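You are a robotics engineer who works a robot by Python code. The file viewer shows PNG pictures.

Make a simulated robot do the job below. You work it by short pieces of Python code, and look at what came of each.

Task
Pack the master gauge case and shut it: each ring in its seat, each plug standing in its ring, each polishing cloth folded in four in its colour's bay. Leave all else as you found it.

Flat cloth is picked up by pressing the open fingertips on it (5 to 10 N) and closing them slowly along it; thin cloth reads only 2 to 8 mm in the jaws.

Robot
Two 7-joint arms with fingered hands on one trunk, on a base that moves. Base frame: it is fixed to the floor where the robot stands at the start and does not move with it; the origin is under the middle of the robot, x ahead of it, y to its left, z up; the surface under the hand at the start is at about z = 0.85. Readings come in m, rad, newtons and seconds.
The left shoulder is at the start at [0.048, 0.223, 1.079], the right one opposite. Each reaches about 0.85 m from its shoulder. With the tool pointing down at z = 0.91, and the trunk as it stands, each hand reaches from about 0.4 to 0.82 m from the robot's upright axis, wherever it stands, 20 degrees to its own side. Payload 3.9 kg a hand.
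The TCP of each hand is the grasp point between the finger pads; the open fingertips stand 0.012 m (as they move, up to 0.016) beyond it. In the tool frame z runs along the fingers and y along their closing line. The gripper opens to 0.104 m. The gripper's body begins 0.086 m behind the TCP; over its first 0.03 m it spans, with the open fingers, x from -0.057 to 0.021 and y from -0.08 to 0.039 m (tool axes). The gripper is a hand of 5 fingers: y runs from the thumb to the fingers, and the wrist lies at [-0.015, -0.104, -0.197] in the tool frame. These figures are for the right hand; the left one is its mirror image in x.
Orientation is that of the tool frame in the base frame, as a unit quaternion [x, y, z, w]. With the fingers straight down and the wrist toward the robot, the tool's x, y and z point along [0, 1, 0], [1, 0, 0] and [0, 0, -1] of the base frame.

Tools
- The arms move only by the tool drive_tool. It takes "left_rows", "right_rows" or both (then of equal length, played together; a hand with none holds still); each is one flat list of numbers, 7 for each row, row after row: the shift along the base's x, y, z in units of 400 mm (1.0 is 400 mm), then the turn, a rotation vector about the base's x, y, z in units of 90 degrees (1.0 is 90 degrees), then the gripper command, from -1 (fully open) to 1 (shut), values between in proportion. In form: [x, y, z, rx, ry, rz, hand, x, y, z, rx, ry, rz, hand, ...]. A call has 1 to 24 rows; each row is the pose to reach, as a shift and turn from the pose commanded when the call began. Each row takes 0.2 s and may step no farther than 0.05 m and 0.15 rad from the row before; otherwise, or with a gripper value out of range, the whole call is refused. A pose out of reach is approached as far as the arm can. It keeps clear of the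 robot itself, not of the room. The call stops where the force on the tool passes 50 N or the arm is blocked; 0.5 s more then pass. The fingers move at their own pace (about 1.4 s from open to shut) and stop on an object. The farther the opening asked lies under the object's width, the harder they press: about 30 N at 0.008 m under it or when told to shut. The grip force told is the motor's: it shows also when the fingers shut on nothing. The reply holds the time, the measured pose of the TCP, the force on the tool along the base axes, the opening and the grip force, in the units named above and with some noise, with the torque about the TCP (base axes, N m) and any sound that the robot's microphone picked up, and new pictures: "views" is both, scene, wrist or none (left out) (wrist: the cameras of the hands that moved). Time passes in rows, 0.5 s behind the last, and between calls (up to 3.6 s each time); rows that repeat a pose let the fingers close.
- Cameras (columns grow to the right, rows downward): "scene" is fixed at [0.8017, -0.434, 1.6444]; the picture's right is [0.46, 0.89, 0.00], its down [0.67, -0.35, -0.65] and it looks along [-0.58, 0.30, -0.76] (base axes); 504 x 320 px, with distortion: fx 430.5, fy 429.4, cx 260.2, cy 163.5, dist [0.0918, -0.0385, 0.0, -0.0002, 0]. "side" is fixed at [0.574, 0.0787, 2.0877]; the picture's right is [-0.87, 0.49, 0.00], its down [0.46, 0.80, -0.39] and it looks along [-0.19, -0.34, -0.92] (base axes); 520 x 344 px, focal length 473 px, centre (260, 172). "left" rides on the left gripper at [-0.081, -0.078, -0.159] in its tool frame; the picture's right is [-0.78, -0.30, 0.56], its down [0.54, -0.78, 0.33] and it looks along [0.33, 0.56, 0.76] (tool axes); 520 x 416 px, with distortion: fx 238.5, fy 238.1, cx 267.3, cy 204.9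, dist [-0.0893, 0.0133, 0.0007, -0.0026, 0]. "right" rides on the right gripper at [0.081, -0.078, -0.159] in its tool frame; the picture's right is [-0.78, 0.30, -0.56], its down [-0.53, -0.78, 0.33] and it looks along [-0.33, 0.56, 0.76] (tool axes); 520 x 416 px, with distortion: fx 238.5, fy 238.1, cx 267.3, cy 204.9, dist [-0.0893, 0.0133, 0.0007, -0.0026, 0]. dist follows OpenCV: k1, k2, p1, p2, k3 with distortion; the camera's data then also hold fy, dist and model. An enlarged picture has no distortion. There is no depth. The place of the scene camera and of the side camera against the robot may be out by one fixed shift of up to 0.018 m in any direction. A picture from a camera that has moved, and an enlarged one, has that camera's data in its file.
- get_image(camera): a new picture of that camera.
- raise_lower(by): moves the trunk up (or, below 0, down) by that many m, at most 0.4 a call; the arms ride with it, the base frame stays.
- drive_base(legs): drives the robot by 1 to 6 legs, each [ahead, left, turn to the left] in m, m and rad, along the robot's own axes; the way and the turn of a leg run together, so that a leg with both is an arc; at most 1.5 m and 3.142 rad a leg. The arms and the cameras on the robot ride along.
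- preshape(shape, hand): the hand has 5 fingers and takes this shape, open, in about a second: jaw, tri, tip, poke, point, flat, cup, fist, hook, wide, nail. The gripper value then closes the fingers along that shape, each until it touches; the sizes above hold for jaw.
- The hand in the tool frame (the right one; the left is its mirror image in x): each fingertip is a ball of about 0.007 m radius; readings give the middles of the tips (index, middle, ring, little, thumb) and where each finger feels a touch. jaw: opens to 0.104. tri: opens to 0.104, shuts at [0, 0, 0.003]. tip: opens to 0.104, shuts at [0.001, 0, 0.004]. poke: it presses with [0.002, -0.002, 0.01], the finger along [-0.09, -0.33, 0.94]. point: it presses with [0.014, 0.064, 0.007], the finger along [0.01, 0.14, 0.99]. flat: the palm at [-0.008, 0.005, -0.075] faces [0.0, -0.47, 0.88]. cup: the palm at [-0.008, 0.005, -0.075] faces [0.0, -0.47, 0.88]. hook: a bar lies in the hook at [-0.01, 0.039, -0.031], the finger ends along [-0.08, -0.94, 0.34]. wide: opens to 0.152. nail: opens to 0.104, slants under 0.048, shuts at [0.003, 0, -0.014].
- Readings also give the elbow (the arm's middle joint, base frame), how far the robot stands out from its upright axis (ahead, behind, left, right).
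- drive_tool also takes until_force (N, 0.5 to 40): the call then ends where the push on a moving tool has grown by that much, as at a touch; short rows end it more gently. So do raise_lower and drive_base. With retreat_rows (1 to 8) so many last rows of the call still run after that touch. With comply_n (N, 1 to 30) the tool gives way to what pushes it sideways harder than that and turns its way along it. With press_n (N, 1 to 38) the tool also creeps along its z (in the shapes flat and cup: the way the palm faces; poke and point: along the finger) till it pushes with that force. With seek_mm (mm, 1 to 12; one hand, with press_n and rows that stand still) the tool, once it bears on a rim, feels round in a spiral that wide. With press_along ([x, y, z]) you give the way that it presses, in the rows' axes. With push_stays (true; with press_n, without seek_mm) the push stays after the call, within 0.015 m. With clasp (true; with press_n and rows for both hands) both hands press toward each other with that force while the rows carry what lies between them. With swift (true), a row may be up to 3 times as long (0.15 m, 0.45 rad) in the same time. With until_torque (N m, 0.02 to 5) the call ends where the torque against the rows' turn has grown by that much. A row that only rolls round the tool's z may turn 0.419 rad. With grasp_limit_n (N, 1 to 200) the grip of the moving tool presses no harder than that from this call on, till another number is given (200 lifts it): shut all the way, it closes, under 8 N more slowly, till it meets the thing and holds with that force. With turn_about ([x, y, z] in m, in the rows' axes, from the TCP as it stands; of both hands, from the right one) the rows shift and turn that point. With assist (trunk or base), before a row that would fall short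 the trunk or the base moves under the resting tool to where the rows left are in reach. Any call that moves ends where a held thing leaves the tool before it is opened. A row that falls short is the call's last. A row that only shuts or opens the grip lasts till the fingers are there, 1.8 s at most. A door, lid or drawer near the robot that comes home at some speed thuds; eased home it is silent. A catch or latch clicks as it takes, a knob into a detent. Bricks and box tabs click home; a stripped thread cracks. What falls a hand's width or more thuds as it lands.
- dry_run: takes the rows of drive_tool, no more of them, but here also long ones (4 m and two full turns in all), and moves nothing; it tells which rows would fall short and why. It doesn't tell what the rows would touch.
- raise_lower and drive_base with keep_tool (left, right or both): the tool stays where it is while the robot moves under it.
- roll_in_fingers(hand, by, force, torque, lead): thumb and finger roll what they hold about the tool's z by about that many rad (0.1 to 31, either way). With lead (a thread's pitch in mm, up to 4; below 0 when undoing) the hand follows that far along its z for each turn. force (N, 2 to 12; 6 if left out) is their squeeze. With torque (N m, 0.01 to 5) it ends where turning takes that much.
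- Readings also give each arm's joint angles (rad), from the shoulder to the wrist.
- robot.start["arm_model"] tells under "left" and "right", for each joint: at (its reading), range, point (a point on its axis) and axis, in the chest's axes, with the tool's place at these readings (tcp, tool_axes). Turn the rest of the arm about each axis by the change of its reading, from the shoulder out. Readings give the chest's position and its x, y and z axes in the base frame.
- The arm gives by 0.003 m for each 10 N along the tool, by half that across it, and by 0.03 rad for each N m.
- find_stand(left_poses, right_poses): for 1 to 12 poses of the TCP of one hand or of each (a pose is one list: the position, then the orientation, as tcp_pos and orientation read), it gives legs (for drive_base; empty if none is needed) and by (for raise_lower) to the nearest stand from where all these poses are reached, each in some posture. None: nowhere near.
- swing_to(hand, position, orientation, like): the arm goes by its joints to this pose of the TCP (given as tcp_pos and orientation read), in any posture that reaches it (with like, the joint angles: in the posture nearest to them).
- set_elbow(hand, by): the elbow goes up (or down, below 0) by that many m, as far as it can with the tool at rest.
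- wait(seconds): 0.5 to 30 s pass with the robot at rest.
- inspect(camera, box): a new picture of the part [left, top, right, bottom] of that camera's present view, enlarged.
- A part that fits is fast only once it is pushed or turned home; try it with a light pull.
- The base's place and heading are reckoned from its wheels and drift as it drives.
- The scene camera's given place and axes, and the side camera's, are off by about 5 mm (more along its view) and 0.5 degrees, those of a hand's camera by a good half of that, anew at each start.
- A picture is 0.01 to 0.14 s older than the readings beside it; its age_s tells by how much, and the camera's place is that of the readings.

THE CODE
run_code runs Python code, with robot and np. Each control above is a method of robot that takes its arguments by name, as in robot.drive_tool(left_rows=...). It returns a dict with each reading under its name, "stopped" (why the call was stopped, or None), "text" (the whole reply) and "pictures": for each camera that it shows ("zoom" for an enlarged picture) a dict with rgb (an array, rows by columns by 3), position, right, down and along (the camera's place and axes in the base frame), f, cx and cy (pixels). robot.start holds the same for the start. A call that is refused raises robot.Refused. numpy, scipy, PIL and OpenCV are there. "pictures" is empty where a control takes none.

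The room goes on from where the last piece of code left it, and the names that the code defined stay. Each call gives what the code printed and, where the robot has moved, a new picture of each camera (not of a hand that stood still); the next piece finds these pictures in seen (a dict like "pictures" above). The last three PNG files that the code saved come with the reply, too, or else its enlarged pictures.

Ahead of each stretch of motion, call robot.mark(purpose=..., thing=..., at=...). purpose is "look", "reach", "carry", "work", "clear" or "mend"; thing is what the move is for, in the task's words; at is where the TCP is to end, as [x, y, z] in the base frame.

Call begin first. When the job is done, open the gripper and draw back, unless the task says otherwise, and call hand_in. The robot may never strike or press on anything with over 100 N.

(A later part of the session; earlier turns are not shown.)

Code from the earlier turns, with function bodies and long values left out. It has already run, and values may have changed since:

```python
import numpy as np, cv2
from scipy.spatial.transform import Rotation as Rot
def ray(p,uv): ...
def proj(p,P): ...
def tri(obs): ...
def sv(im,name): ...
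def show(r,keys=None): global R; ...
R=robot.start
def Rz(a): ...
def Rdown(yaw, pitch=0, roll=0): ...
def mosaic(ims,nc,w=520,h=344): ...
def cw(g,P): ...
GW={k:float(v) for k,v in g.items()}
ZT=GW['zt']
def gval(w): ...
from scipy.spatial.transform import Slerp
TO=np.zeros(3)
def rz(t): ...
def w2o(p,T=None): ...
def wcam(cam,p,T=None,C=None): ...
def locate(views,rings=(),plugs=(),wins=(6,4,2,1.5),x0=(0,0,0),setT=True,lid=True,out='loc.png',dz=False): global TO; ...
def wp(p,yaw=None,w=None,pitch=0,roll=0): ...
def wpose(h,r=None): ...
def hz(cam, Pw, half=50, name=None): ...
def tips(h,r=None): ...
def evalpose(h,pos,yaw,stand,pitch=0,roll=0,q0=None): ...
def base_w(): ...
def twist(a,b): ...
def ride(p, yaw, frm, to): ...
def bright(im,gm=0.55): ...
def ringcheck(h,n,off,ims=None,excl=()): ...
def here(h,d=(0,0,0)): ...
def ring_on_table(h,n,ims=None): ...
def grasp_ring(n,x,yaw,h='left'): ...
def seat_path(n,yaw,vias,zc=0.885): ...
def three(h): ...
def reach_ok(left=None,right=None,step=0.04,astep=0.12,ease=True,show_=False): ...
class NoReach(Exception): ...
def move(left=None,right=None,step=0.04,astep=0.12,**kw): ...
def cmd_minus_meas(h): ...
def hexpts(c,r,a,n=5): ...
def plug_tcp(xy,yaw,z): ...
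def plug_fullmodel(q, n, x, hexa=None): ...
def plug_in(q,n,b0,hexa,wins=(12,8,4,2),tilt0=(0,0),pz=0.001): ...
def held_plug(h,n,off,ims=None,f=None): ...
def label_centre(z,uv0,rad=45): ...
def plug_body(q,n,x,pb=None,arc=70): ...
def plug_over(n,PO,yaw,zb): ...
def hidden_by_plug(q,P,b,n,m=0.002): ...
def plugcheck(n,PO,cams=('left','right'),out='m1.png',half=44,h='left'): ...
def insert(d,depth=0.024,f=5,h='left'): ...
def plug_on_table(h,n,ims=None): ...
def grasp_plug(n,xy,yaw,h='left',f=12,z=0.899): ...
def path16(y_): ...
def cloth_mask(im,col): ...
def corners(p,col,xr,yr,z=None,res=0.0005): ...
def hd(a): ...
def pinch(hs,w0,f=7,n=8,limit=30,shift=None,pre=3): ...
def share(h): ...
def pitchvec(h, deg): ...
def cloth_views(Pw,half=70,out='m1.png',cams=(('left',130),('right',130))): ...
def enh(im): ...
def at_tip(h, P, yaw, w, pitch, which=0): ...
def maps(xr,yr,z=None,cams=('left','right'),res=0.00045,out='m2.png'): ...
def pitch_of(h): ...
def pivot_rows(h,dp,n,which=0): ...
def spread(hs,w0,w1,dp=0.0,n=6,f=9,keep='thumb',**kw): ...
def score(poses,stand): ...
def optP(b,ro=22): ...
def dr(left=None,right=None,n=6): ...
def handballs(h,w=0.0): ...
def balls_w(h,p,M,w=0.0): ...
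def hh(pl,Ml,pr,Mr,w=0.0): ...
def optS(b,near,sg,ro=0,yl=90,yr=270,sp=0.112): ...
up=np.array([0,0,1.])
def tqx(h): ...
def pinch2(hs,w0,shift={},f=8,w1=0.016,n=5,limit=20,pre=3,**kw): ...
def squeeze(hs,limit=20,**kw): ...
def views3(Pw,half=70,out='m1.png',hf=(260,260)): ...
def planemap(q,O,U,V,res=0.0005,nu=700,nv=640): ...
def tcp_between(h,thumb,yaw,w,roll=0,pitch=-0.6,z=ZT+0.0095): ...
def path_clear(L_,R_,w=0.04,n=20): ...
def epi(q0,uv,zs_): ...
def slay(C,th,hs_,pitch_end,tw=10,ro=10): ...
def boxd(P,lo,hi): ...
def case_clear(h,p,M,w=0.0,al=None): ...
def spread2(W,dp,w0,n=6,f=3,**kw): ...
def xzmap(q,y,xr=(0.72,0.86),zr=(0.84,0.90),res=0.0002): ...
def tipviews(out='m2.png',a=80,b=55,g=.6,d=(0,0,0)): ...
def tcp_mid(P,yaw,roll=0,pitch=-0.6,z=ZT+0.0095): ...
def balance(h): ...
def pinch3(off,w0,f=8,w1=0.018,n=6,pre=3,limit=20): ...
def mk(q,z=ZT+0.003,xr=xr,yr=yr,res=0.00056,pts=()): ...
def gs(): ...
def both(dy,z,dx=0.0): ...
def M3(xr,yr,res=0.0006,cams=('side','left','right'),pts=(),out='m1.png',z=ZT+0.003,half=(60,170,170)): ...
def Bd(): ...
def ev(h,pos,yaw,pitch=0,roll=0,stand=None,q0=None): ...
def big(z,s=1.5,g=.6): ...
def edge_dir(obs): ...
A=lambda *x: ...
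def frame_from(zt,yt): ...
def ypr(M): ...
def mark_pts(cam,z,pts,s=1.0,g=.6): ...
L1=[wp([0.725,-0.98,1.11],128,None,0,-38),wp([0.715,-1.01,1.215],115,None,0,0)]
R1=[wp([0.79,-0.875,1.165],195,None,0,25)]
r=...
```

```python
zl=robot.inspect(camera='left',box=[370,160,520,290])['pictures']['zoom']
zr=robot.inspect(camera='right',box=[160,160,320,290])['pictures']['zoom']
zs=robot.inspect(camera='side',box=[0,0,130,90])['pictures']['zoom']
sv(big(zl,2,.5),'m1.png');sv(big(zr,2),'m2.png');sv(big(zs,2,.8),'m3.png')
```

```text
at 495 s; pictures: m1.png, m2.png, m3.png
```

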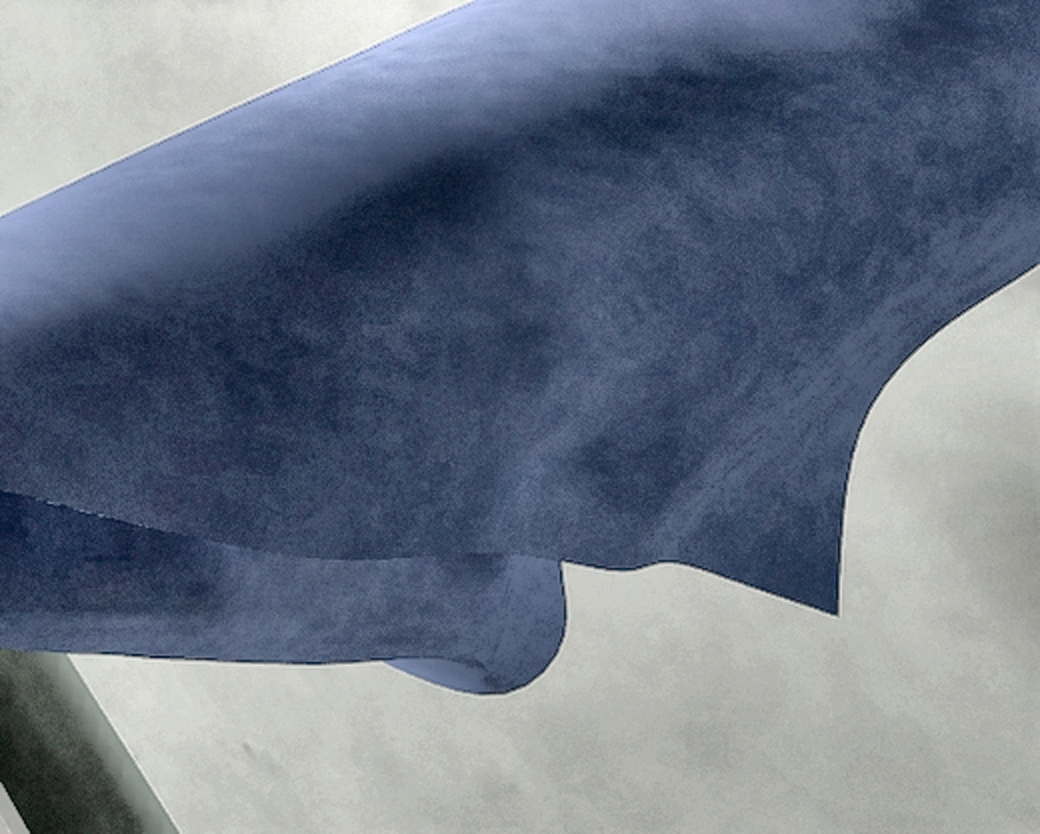

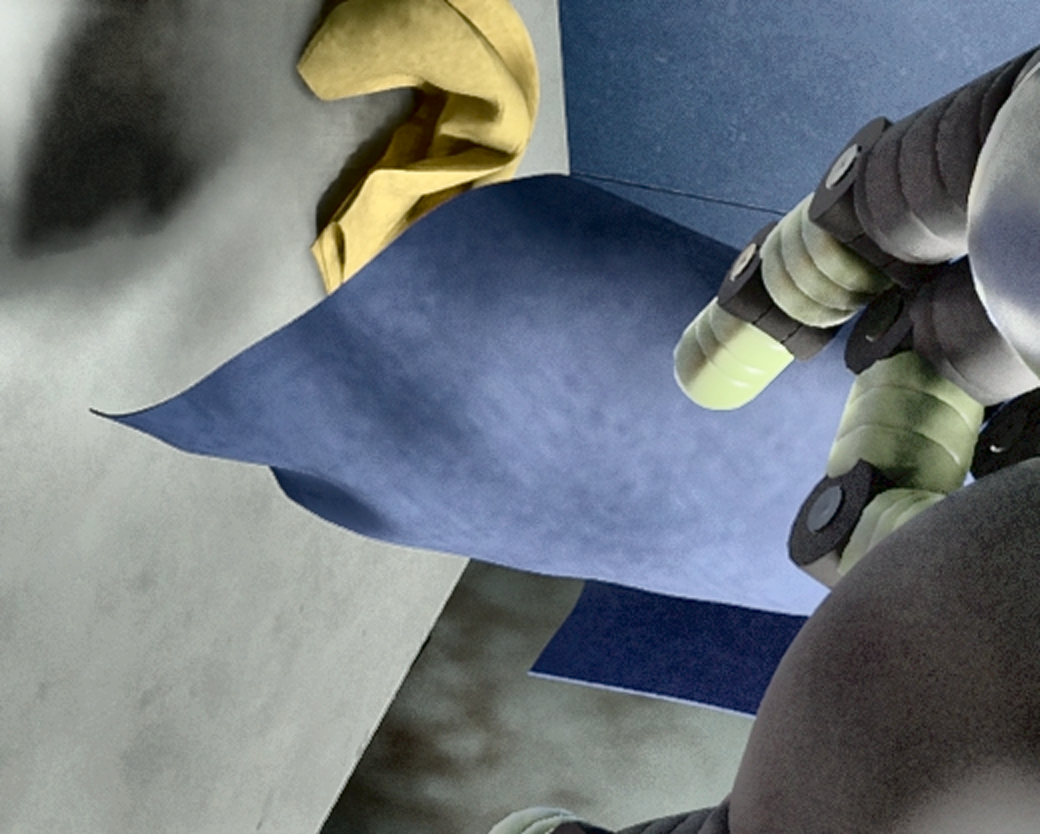

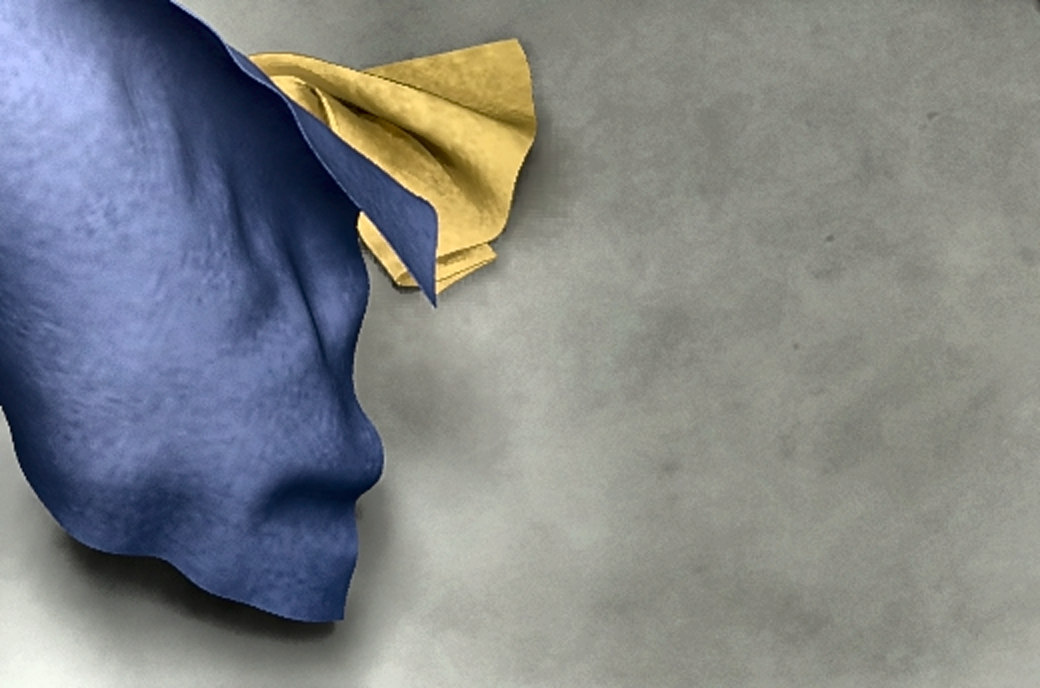

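```python
ql,qr,qs=wcam('left',zl),wcam('right',zr),wcam('side',zs)
def onsphere(q,uv,c,rad):
    v=ray(q,uv)[0];o=np.array(q['position'],float)-c;b=o@v;t=-b+np.sqrt(b*b-(o@o-rad*rad));return np.array(q['position'])+t*v
c=tips('left')[[0,4]].mean(0);print(c)
for rad in(0.228,0.24): 
    P=onsphere(ql,A(838,615),c,rad);print('T-',P.round(3),proj(qr,P)*2,proj(qs,P)*2)
for uv,rad in((A(700,568),0.2),(A(845,480),0.24),(A(880,392),0.245),(A(1035,268),0.26)):print(onsphere(ql,uv,c,rad).round(3))
for uv in(A(436,306),A(432,205)): 
    P,e=tri([(qr,A(529,673)),(qs,uv)]);print('B+',P.round(3),e,np.linalg.norm(P-c))
P,e=tri([(qr,A(90,410)),(qs,A(343,620))]);print('low',P.round(3),e,np.linalg.norm(P-c))
```

```text
[ 0.69846794 -0.97096816  1.22683795]
T- [ 0.699 -1.039  1.009] [[633.18915469 301.83022951]] [[183.63225819 218.53246511]]
T- [ 0.691 -1.038  0.997] [[594.92536972 313.2761743 ]] [[218.6064506  233.81417164]]
[ 0.703 -1.027  1.035]
[ 0.706 -1.021  0.992]
[ 0.716 -1.011  0.986]
[ 0.739 -1.004  0.972]
B+ [ 0.631 -0.95   1.01 ] [0.0026, 0.0026] 0.22832876893403628
B+ [ 0.612 -0.974  1.012] [0.0164, 0.0164] 0.23165281512451597
low [ 0.722 -0.929  0.902] [0.0018, 0.0018] 0.3284369035685244
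at 495 s; pictures: none, as the robot has not moved
```

```python
X,e=tri([(qr,A(529,673)),(qs,A(436,306))])
e1,c1=edge_dir([(qr,A(529,673),A(750,712)),(qs,A(436,306),A(350,200))]);e2,c2=edge_dir([(qr,A(529,673),A(585,583)),(qs,A(436,306),A(434,210))])
print(X.round(3),e1.round(2),c1,e2.round(2),c2,np.degrees(np.arccos(e1@e2)),np.cross(e1,e2).round(2))
pl=here('left')
for dyaw,sh in((0,(0.1,0,0)),(-15,(0.1,0.0,0)),(-30,(0.08,0,0))):
    Rq=Rz(dyaw);X2=pl+sh+Rq@(X-pl);a1,a2=Rq@e1,Rq@e2;a2=a2-a1*(a1@a2);a2/=np.linalg.norm(a2);n=np.cross(a1,a2);n*=-np.sign(n[0]);M=frame_from(a2,n);G=X2+0.018*a1+0.012*a2
    y_,p_,r_=ypr(M);ev('right',G,y_,p_,r_);ev('right',G-0.05*a2,y_,p_,r_);ev('left',pl+sh,90+dyaw,0,45);print('  hh',round(hh(pl+sh,Rdown(90+dyaw,0,45),G,M,0.06),3))
for stand in((1.33,-0.93,180),(1.35,-0.85,190)):
    print(stand)
    for y,z,pi in((-1.0,1.11,0),(-0.87,0.98,0),(-0.99,0.872,15)):
        for ro in(35,60): ev('left',[0.975,y,z],90,pi,ro,stand)
        ev('right',[0.75,y,z],270,-pi,-10,stand)
```

```text
[ 0.631 -0.95   1.01 ] [ 0.11 -0.03  0.99] 64.27081016592642 [-0.32 -0.95 -0.04] 87.78149835136706 92.42769181893438 [ 0.94 -0.31 -0.11]
right [ 0.729 -0.962  1.028] 161.5 6.4 90.1 | [ 0.24  0.07 -0.52  1.62  0.51 -0.17  1.17] err 0.0 ext 0.463 self 0.077 lim 0.47 [ 1.14 -0.65  0.95]
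right [ 0.745 -0.915  1.028] 161.5 6.4 90.1 | [ 0.19  0.21 -0.51  1.74  0.58 -0.16  1.2 ] err 0.0 ext 0.438 self 0.098 lim 0.61 [ 1.16 -0.61  0.95]
left [ 0.801 -0.97   1.23 ] 90 0 45 | [ 1.49  0.81 -1.07  2.14  1.3  -1.13 -0.49] err 0.0001 ext 0.338 self 0.183 lim 0.37 [ 1.01 -1.34  1.26]
  hh 0.134
right [ 0.733 -0.944  1.028] 146.5 6.4 90.1 | [ 0.02 -0.26 -0.29  1.71  0.22 -0.18  1.03] err 0.0001 ext 0.444 self 0.022 lim 0.15 [ 1.21 -0.75  0.95]
right [ 0.761 -0.902  1.028] 146.5 6.4 90.1 | [-0.06 -0.14 -0.29  1.86  0.26 -0.21  1.08] err 0.0 ext 0.41 self 0.044 lim 0.26 [ 1.24 -0.71  0.94]
left [ 0.801 -0.97   1.23 ] 75 0 45 | [ 1.31  0.78 -0.84  2.03  1.54 -1.18 -0.92] err 0.0001 ext 0.366 self 0.181 lim 0.48 [ 1.01 -1.33  1.22]
  hh 0.134
right [ 0.722 -0.927  1.028] 131.5 6.4 90.1 | [ 0.54  0.26 -1.17  1.67 -1.01 -1.08  3.  ] err 0.0001 ext 0.452 self 0.104 lim 0.0 [ 1.07 -0.6   0.99]
right [ 0.76  -0.894  1.028] 131.5 6.4 90.1 | [ 0.48  0.39 -1.2   1.84 -1.02 -1.14  3.  ] err 0.0001 ext 0.413 self 0.12 lim 0.0 [ 1.09 -0.56  0.99]
left [ 0.781 -0.97   1.23 ] 60 0 45 | [ 1.19  0.63 -0.64  1.81  1.7  -1.38 -1.32] err 0.0001 ext 0.422 self 0.169 lim 0.62 [ 0.99 -1.3   1.18]
  hh 0.134
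(1.33, -0.93, 180)
left [ 0.975 -1.     1.11 ] 90 0 35 | [ 1.38  0.91 -1.3   2.46  1.06 -1.05 -0.14] err 0.0 ext 0.25 self 0.19 lim 0.05 [ 1.11 -1.4   1.23]
left [ 0.975 -1.     1.11 ] 90 0 60 | [ 1.55  0.94 -1.72  2.51  0.42 -0.84  0.05] err 0.04 ext 0.234 self 0.176 lim 0.0 [ 1.11 -1.41  1.26]
right [ 0.75 -1.    1.11] 270 0 -10 | [ 1.38  0.03 -0.94  0.92  1.39 -1.36 -0.87] err 0.0001 ext 0.582 self 0.114 lim 0.43 [ 1.   -0.72  1.21]
left [ 0.975 -0.87   0.98 ] 90 0 35 | [ 1.27  0.43 -1.7   2.19  0.45 -1.03  0.24] err 0.0 ext 0.325 self 0.15 lim 0.32 [ 1.03 -1.27  1.17]
left [ 0.975 -0.87   0.98 ] 90 0 60 | [ 1.11  0.39 -1.86  2.25 -0.2  -1.23  0.25] err 0.0 ext 0.309 self 0.13 lim 0.27 [ 1.04 -1.26  1.12]
right [ 0.75 -0.87  0.98] 270 0 -10 | [ 1.11  0.33 -0.95  1.09  1.44 -1.26 -1.1 ] err 0.0001 ext 0.56 self 0.135 lim 0.73 [ 1.03 -0.62  1.14]
left [ 0.975 -0.99   0.872] 90 15 35 | [ 0.81  0.92 -1.64  2.08 -0.1  -0.31  0.34] err 0.0 ext 0.354 self 0.187 lim 0.43 [ 1.16 -1.4   1.12]
left [ 0.975 -0.99   0.872] 90 15 60 | [ 0.67  0.86 -1.75  2.05 -1.11 -0.66  0.87] err 0.0001 ext 0.363 self 0.18 lim 0.47 [ 1.18 -1.39  1.08]
right [ 0.75  -0.99   0.872] 270 -15 -10 | [ 1.15 -0.18 -1.08  0.47  1.16 -1.1  -1.13] err 0.0004 ext 0.622 self 0.087 lim 0.22 [ 1.03 -0.79  1.14]
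(1.35, -0.85, 190)
left [ 0.975 -1.     1.11 ] 90 0 35 | [ 1.24  0.93 -1.13  2.26  1.36 -0.98 -0.64] err 0.0001 ext 0.305 self 0.191 lim 0.25 [ 1.23 -1.36  1.2 ]
left [ 0.975 -1.     1.11 ] 90 0 60 | [ 1.42  1.09 -1.6   2.47  0.53 -0.6  -0.25] err 0.0001 ext 0.246 self 0.201 lim 0.04 [ 1.26 -1.38  1.24]
right [ 0.75 -1.    1.11] 270 0 -10 | [ 1.41  0.03 -0.95  0.82  1.34 -1.3  -0.81] err 0.0002 ext 0.594 self 0.115 lim 0.44 [ 0.98 -0.7   1.22]
left [ 0.975 -0.87   0.98 ] 90 0 35 | [ 1.36  0.53 -1.76  2.14  0.63 -0.75  0.01] err 0.0 ext 0.339 self 0.16 lim 0.38 [ 1.12 -1.27  1.2 ]
left [ 0.975 -0.87   0.98 ] 90 0 60 | [ 1.13  0.56 -1.81  2.23 -0.15 -0.88  0.14] err 0.0 ext 0.313 self 0.158 lim 0.28 [ 1.15 -1.27  1.14]
right [ 0.75 -0.87  0.98] 270 0 -10 | [ 1.12  0.39 -0.98  1.12  1.41 -1.18 -0.94] err 0.0001 ext 0.555 self 0.14 lim 0.79 [ 1.   -0.58  1.14]
left [ 0.975 -0.99   0.872] 90 15 35 | [ 1.12  0.89 -1.88  1.89 -0.03  0.01  0.38] err 0.0 ext 0.401 self 0.187 lim 0.62 [ 1.23 -1.35  1.16]
left [ 0.975 -0.99   0.872] 90 15 60 | [ 0.98  0.87 -1.98  1.91 -1.43 -0.52  1.37] err 0.0001 ext 0.397 self 0.184 lim 0.59 [ 1.24 -1.34  1.13]
right [ 0.75  -0.99   0.872] 270 -15 -10 | [ 1.22 -0.28 -0.94  0.15  1.09 -1.   -1.18] err 0.0057 ext 0.631 self 0.084 lim 0.12 [ 1.03 -0.79  1.17]
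at 495 s; pictures: none, as the robot has not moved
```

```python
def sc2(poses,stand):
    o=np.array([[e['err'],e['ext'],e['self'],e['lim']] for e in(evalpose(h,pos,yaw,stand,pi,ro) for h,pos,yaw,pi,ro in poses)])
    return o[:,0].max(),o[:,1].max(),o[:,2].min(),o[:,3].min()
def posesA(y0,sg,lro,rro=-15):
    # sg=+1: last stroke toward +y
    P=[]
    for y,z,pi in((y0,1.11,0),(y0-sg*0.13,0.98,0),(y0,0.872,20)):
        P+=[('left',[0.975,y,z],90,-sg*pi,lro),('right',[0.75,y,z],270,sg*pi,rro)]
    return P
def posesB(y0,sg):
    a,b=sorted((y0-sg*0.015,y0-sg*0.115));return [('left',[0.975,a,0.848],180,55,-20),('right',[0.975,b,0.848],180,55,20)]
res=[]
for sg,y0 in((1,-0.84),(-1,-0.97)):
    for bx in(1.30,1.34,1.38):
        for by in(-1.08,-1.0,-0.92,-0.84):
            for hdg in(170,180,190):
                s=(bx,by,hdg);a=sc2(posesA(y0,sg,75),s);b=sc2(posesB(y0,sg),s)
                res.append((min(a[3],b[3],(0.632-max(a[1],b[1]))*8)-100*max(a[0],b[0]),sg,s,a,b))
res.sort(key=lambda t:-t[0])
for r_ in res[:10]:print(np.round(r_[0],2),*r_[1:3],np.round(r_[3],3),np.round(r_[4],3))
```

```text
0.24 1 (1.38, -0.92, 190) [0.    0.599 0.104 0.34 ] [0.    0.471 0.13  0.53 ]
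0.23 1 (1.34, -0.92, 190) [0.    0.563 0.102 0.24 ] [0.    0.453 0.133 0.44 ]
0.22 -1 (1.38, -1.0, 190) [0.    0.593 0.097 0.24 ] [0.    0.495 0.102 0.48 ]
0.21 1 (1.3, -1.0, 180) [0.    0.57  0.076 0.22 ] [0.    0.454 0.113 0.45 ]
0.19 1 (1.34, -1.0, 180) [0.    0.606 0.087 0.28 ] [0.    0.465 0.115 0.52 ]
0.17 1 (1.38, -1.0, 190) [0.    0.608 0.078 0.19 ] [0.    0.495 0.102 0.48 ]
0.17 1 (1.38, -0.84, 190) [0.    0.603 0.112 0.19 ] [0.    0.46  0.135 0.5  ]
0.17 1 (1.34, -1.0, 190) [0.    0.573 0.076 0.18 ] [0.    0.479 0.103 0.47 ]
0.16 -1 (1.34, -1.08, 180) [0.    0.576 0.082 0.17 ] [0.    0.503 0.083 0.31 ]
0.15 1 (1.3, -1.0, 190) [0.    0.538 0.065 0.16 ] [0.    0.464 0.104 0.38 ]
at 495 s; pictures: none, as the robot has not moved
```

```python
a1=e1;a2=e2-a1*(a1@e2);a2/=np.linalg.norm(a2);n=np.cross(a1,a2);n*=-np.sign(n[0])
zt=np.cos(np.radians(15))*a2-np.sin(np.radians(15))*a1
M=frame_from(zt,n);y_,p_,r_=ypr(M);G=X+0.019*a1+0.0125*a2;S=G-0.045*zt
ev('right',G,y_,p_,r_);ev('right',S,y_,p_,r_)
R_=[wp([0.77,-0.825,1.085],240,0.06,0,0),wp([0.68,-0.85,1.055],190,0.06,3,55),wp(S,y_,0.06,p_,r_)]
print(path_clear([wp(here('left'))],R_,0.06))
robot.mark(purpose='reach',thing='blue polishing cloth',at=w2o(G).tolist())
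r=move(right=R_,step=0.03,quiet=True);gs();print(R['right_joint angles'])
zs=hz('side',X,40);zr=hz('right',X,80)
pts=[(X,(255,0,0)),(G,(255,255,0)),(X+0.05*e1,(0,255,255)),(X+0.05*e2,(0,255,255))]
sv(mosaic([mark_pts(c,z,pts,1.5) for c,z in(('right',zr),('side',zs))],2,w=780,h=625),'m1.png')
```

```text
right [ 0.629 -0.963  1.029] 161.5 6.4 75.1 | [ 0.59  0.09 -0.61  1.35  0.32 -0.37  1.4 ] err 0.0 ext 0.517 self 0.086 lim 0.49 [ 1.04 -0.65  1.  ]
right [ 0.644 -0.922  1.04 ] 161.5 6.4 75.1 | [ 0.56  0.22 -0.61  1.5   0.38 -0.41  1.44] err 0.0 ext 0.488 self 0.102 lim 0.62 [ 1.05 -0.61  1.  ]
0.0833272804813
left [ 0.6997 -0.9721  1.2298] w 0.0 g 7.9 tips d [-0.0018  0.0134  0.0007] F [0.3, -0.3, -0.8]
right [ 0.6433 -0.9233  1.0399] w 0.0615 g 0.1 tips d [0.0014 0.0745 0.0009] F [-1.1, -0.1, 0.1]
[0.466, 0.068, -0.403, 1.515, 0.548, -0.501, 1.038]
at 502 s; pictures: scene, right, side, m1.png
```

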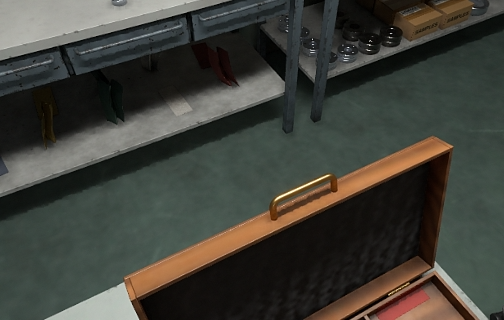

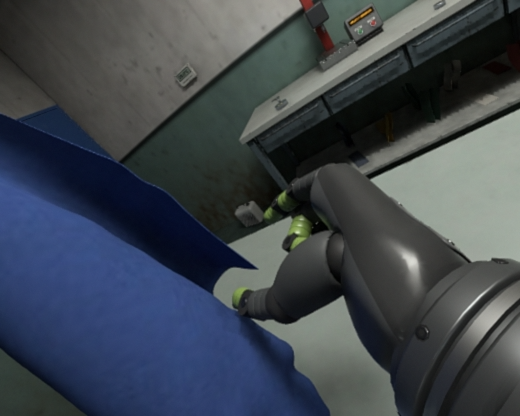

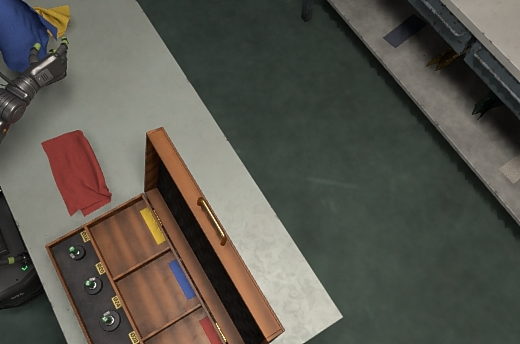

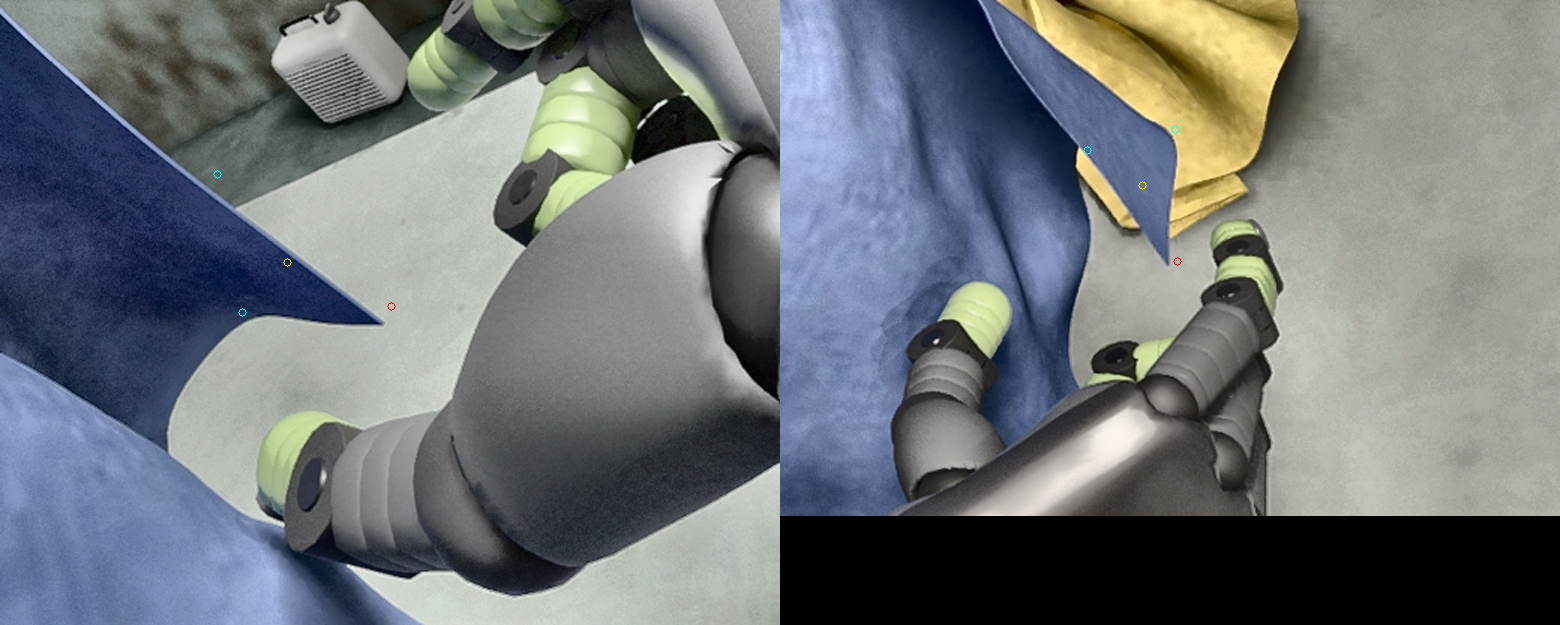

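```python
qr,qs=wcam('right',zr),wcam('side',zs);B_=lambda *x:np.array(x)/1.5
X1,e=tri([(qr,B_(384,324)),(qs,B_(388,265))]);print(X1.round(4),e)
G=X1+0.019*a1+0.0125*a2
r=move(right=[wp(G-0.025*zt,y_,0.038,p_,r_),wp(G,y_,0.028,p_,r_)],step=0.011,quiet=True,post={'right':1.0},hold=1,grasp_limit_n=8);gs()
sv(mosaic([big(hz(c,G,f_),1.5) for c,f_ in(('right',60),('side',35))],2,w=780,h=625),'m1.png')
```

```text
[ 0.6338 -0.952   1.0084] [0.0003, 0.0003]
left [ 0.6997 -0.9722  1.2298] w 0.0 g 7.4 tips d [-0.0018  0.0134  0.0007] F [0.8, -0.2, -0.1]
right [ 0.6345 -0.9626  1.0278] w 0.0001 g 7.8 tips d [ 0.0029  0.0102 -0.0005] F [0.4, 0.4, 0.2]
at 506 s; pictures: scene, right, side, m1.png
```

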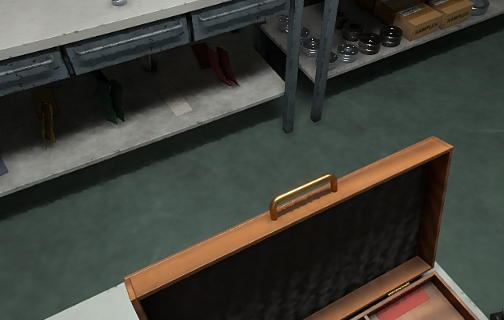

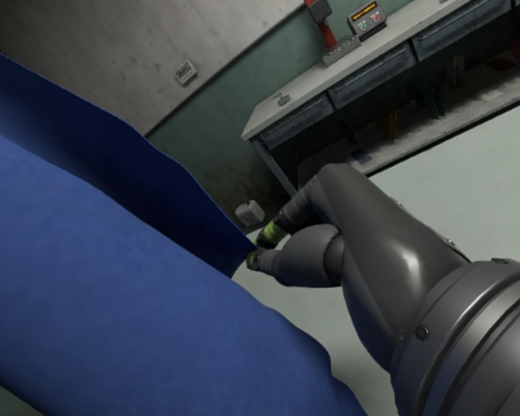

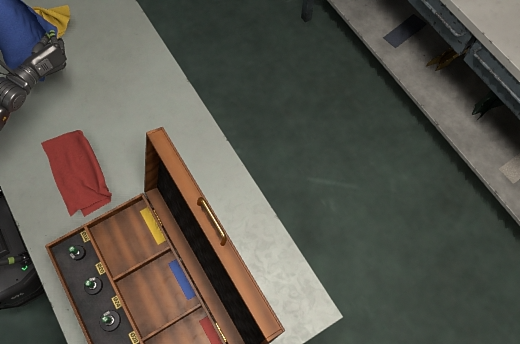

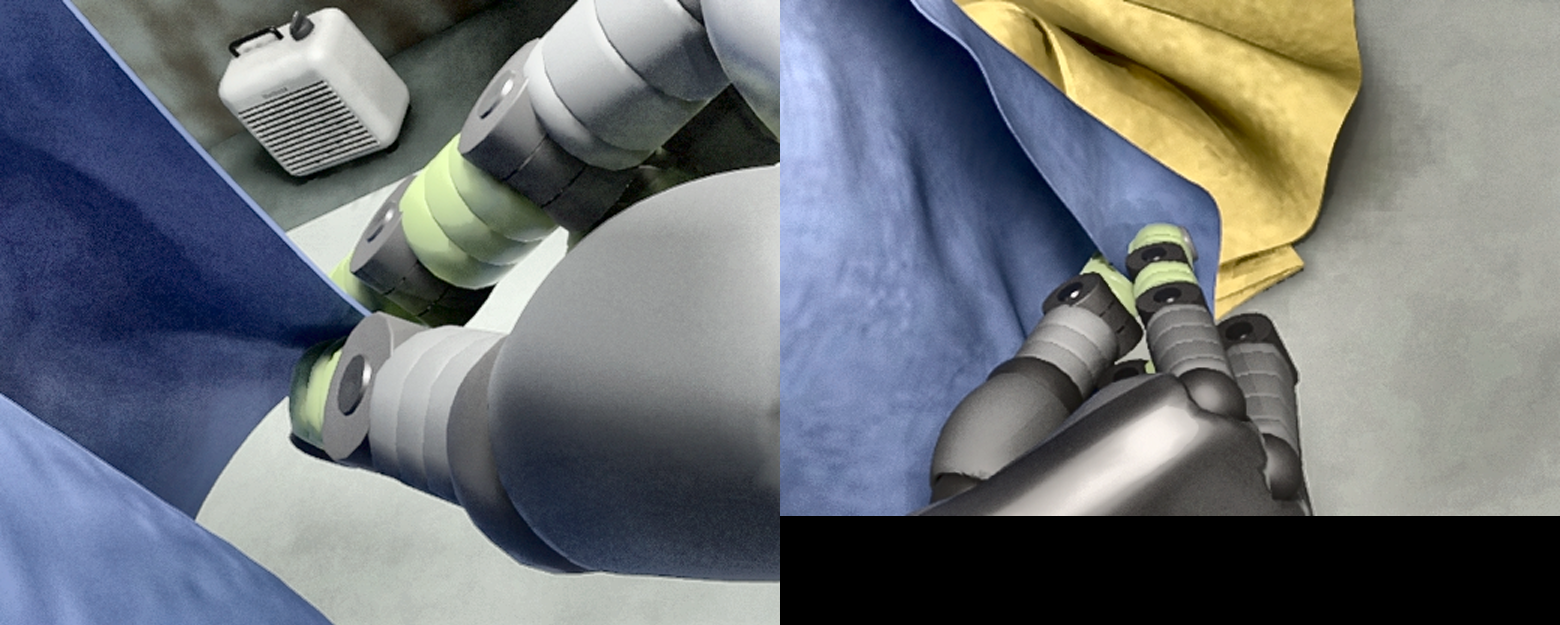

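```python
frm=base_w();to=np.array([1.37,-0.93,np.radians(190)])
aL,yL=ride([0.975,-0.83,1.122],90,frm,to);aR,yR=ride([0.755,-0.83,1.122],270,frm,to);print(aL,yL,aR,yR,twist(frm,to))
pl,pr=here('left'),here('right')
c0,c1=(pl+pr)/2,(aL+aR)/2;d0=(pl-pr)/np.linalg.norm(pl-pr);d1=(aL-aR)/np.linalg.norm(aL-aR)
L_=[];R_=[]
Ml0,Mr0=wpose('left')[1],wpose('right')[1];Ml1,Mr1=Rdown(yL,0,70),Rdown(yR,0,-15)
def slerpM(A_,B_,t): return Slerp([0,1],Rot.from_matrix(np.array([A_,B_])))(t).as_matrix()
def wM(p,M,w=None): return (w2o(p),rz(-TO[2])@M,None if w is None else gval(w))
for t in(0.33,0.66,1):
    d=d0*(1-t)+d1*t;d/=np.linalg.norm(d);c=c0*(1-t)+c1*t+[0,0,0.02*np.sin(np.pi*t)];s=0.21+0.01*t*t
    L_.append(wM(c+d*s/2,slerpM(Ml0,Ml1,t)));R_.append(wM(c-d*s/2,slerpM(Mr0,Mr1,t)))
print(path_clear(L_,R_,0.0),[ypr(slerpM(Mr0,Mr1,t)) for t in(0.33,0.66)])
robot.mark(purpose='work',thing='blue polishing cloth',at=L_[-1][0].tolist())
r=move(L_,R_,step=0.025,astep=0.1,quiet=True);gs()
if not r['stopped']:
    r=show(robot.drive_base(legs=[twist(base_w(),to)]));print(base_w());gs()
views3([0.86,-0.83,1.0],half=90,hf=(260,260))
```

```text
[ 0.87921615 -0.72387232  1.122     ] 80.77377219332259 [ 0.66206229 -0.68859905  1.122     ] 260.7737721933226 [-0.11239308987825482, 0.05493162215771726, 0.16102805276557586]
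0.059613072168669456 [(np.float64(193.1), np.float64(23.1), np.float64(46.3)), (np.float64(230.8), np.float64(20.8), np.float64(11.5))]
left [ 0.8787 -0.721   1.1225] w 0.0 g 8.4 tips d [-0.0018  0.0134  0.0007] F [-1.4, 0.2, 0.9]
right [ 0.6601 -0.6901  1.1214] w 0.0001 g 7.8 tips d [0.0052 0.0091 0.0008] F [2.2, 0.1, -0.1]
[ 1.36565593 -0.93444666 -2.97790247]
left [ 0.9726 -0.8272  1.1222] w 0.0 g 8.1 tips d [-0.002   0.0121  0.0009] F [-0.5, -0.5, -0.6]
right [ 0.752  -0.8307  1.1208] w 0.0001 g 7.7 tips d [0.0052 0.0091 0.0008] F [1.9, -0.2, -0.4]
at 516 s; pictures: scene, right, left, side, m1.png
```

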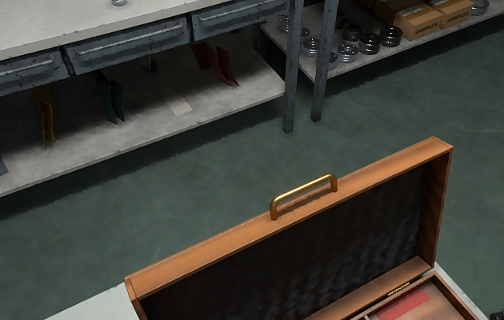

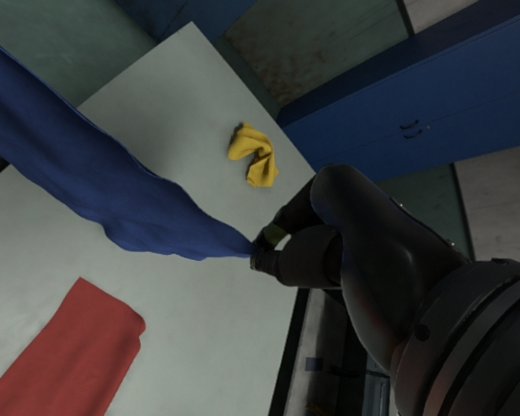

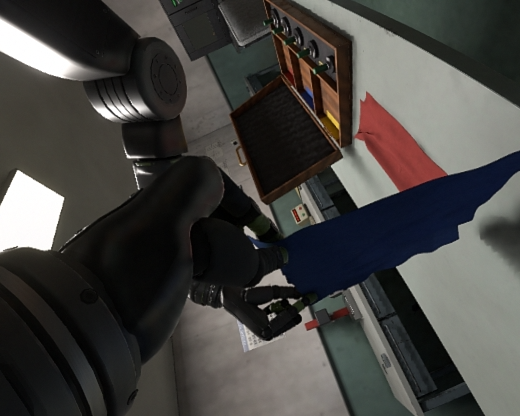

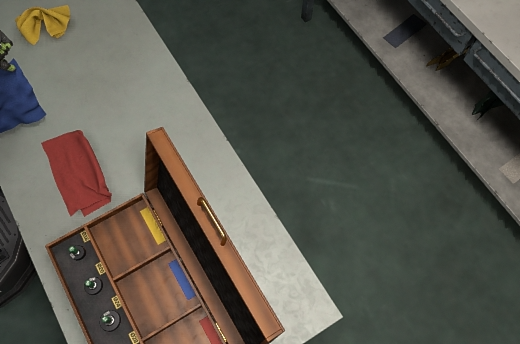

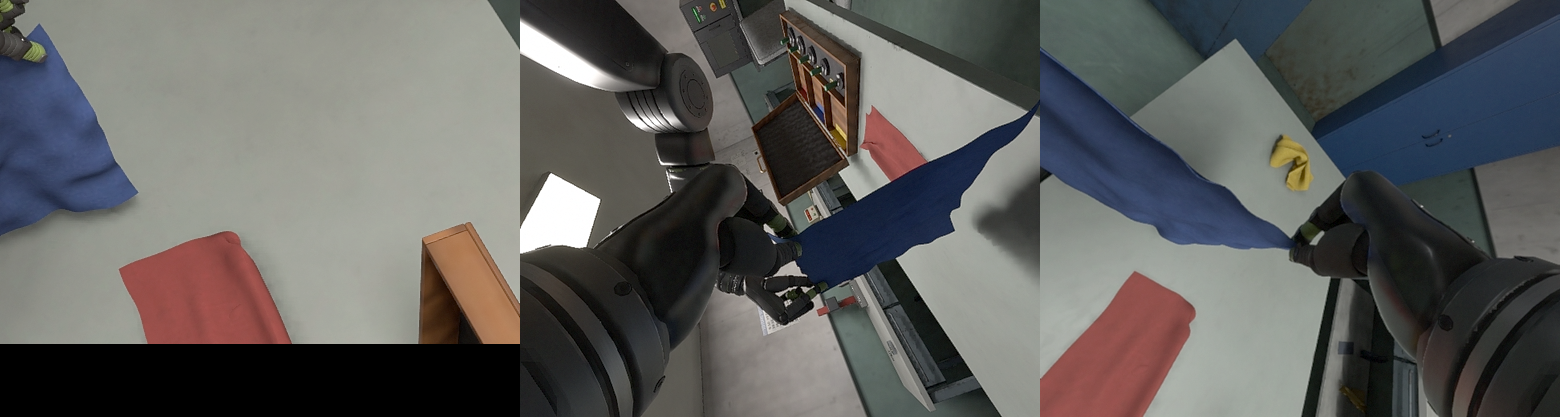

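```python
pl_=robot.get_image(camera='left')['pictures']['left'];zc=hz('left',cw(GW,[-0.08,0,0.05]) if False else [0.75,-0.25,0.92],110)
x=locate([('left',zc)],wins=(12,8,4,2,1.5),setT=False);print(x)
pr_=robot.get_image(camera='right')['pictures']['right']
ims=[]
for cam,p_i in(('left',pl_),('right',pr_)):
    q=wcam(cam,p_i);im=np.ascontiguousarray(big(p_i,1.5,.6))
    for y in np.arange(-1.365,0.08,0.02):
        u,v=proj(q,[0.955,y,ZT])[0]*1.5+0.25
        if 0<u<780 and 0<v<624: cv2.circle(im,(int(u),int(v)),1,(255,0,0),-1)
    ims.append(im)
sv(np.hstack(ims),'m1.png')
sv(np.hstack([mk(wcam(c,p_i),ZT,(0.86,1.04),(-1.3,-0.5),0.001) for c,p_i in(('left',pl_),('right',pr_))]),'m2.png')
```

```text
fit n=845 med=0.28 inl=0.86 [ 0.0028 -0.0014 -0.0001]
[ 2.76062464e-03 -1.39942340e-03 -9.77661911e-05]
at 519 s; pictures: loc.png, m1.png, m2.png
```

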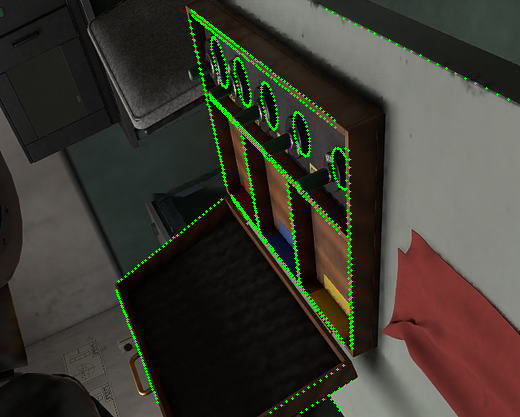

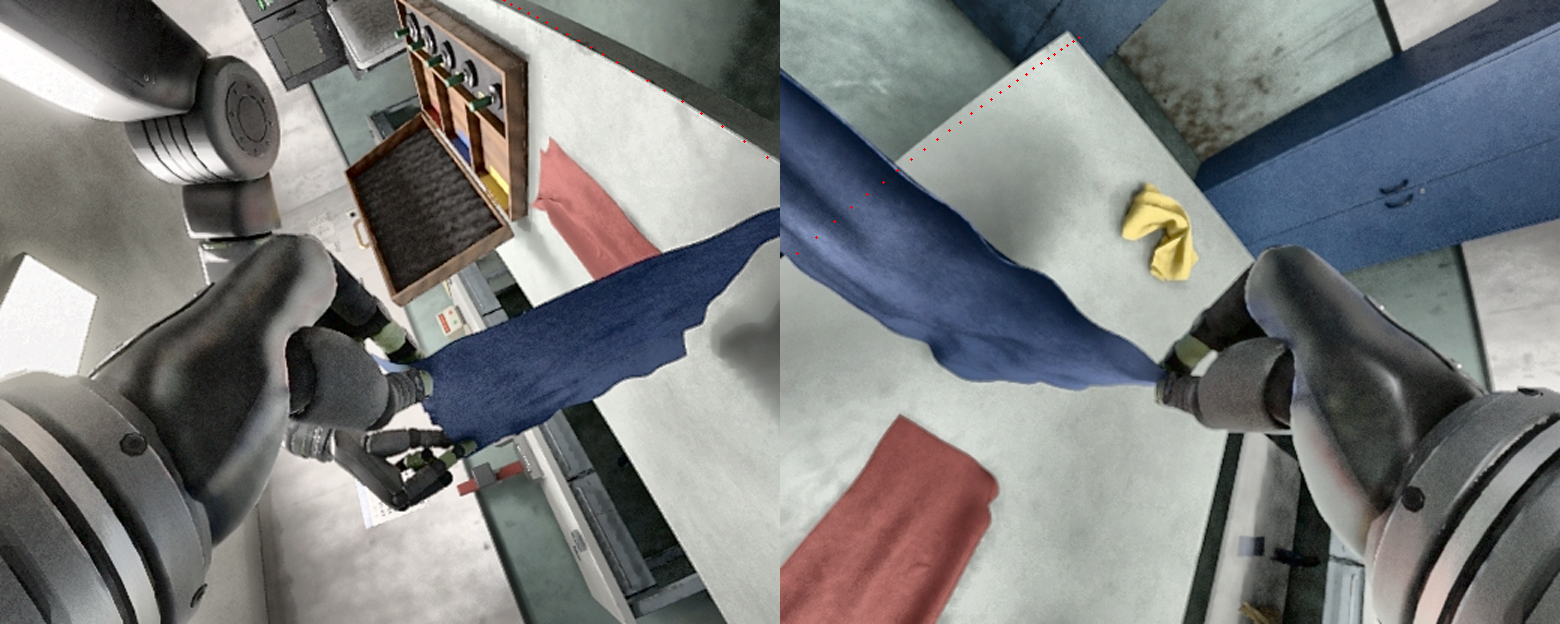

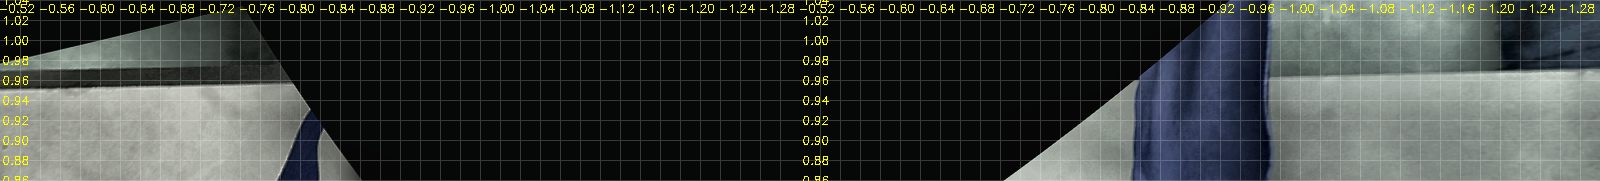

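```python
x=locate([('left',zc)],wins=(6,4,2,1.5),out=None)
PS=0.026;EU=np.array([-np.sin(PS),np.cos(PS),0]);EV=np.array([np.cos(PS),np.sin(PS),0]);E0=np.array([0.964,-0.9,ZT]);YD=np.degrees(PS)
def ept(v,u,h=0): return E0+v*EV+u*EU+h*up       # v: beyond the edge, u: along it (+y), h: above the table
def toe(P): d=np.array(P)-E0;return np.array([d@EV,d@EU,d[2]])
def tipc(h): return tips(h)[[0,4]].mean(0)
def at_tipc(h,P,M): return np.array(P)-M@np.array(R[h+'_fingertips'])[[0,4]].mean(0)
print(toe(tipc('left')),toe(tipc('right')),np.linalg.norm(tipc('left')-tipc('right')))
SP=np.linalg.norm(tipc('left')-tipc('right'))-0.0015
def fold1(path,vn=0.021,near='left',lro=70,rro=-15):
    L_=[];R_=[]
    for u,h,pi in path:
        Ml,Mr=Rdown(90+YD,-pi,lro),Rdown(270+YD,pi,rro)
        vl,vr=(vn,vn-SP) if near=='left' else (vn-SP,vn)
        L_.append(wM(at_tipc('left',ept(vl,u,h),Ml),Ml));R_.append(wM(at_tipc('right',ept(vr,u,h),Mr),Mr))
    return L_,R_
ub=0.075
L_,R_=fold1([(ub+0.012,0.256,0),(ub-0.004,0.242,0),(ub-0.04,0.226,0),(ub-0.075,0.195,0),(ub-0.15,0.124,0)])
L2,R2=fold1([(ub-0.15,0.124,0),(ub-0.09,0.09,20),(ub-0.04,0.025,35)]);print(dr(L_+L2,R_+R2,n=12))
robot.mark(purpose='work',thing='blue polishing cloth',at=L_[-1][0].tolist())
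r=move(L_,R_,step=0.016,quiet=True);gs()
Q=M3((0.70,1.02),(-1.04,-0.76),0.00054,half=(70,260,260))
sv(mosaic([enh(bright(q['rgb'],.7)) for q in Q.values()],3,h=416),'m2.png')
```

```text
fit n=846 med=0.27 inl=0.86 [ 0.0028 -0.0014 -0.0001]
TO [-0.0664 -0.0306  0.039 ] robot in world [ 1.3684 -0.9358] -2.978
[0.00996778 0.07042382 0.27122072] [-0.2087694   0.07489444  0.2674275 ] 0.21881573840864368
every row is in reach
left [ 0.9902 -0.9736  0.9753] w 0.0 g 8.1 tips d [-0.002   0.0121  0.0009] F [0.0, 0.8, -0.2]
right [ 0.7741 -0.9813  0.9772] w 0.0001 g 8.1 tips d [0.0052 0.0091 0.0008] F [0.1, 0.1, -0.3]
at 523 s; pictures: scene, right, left, side, m1.png, m2.png
```

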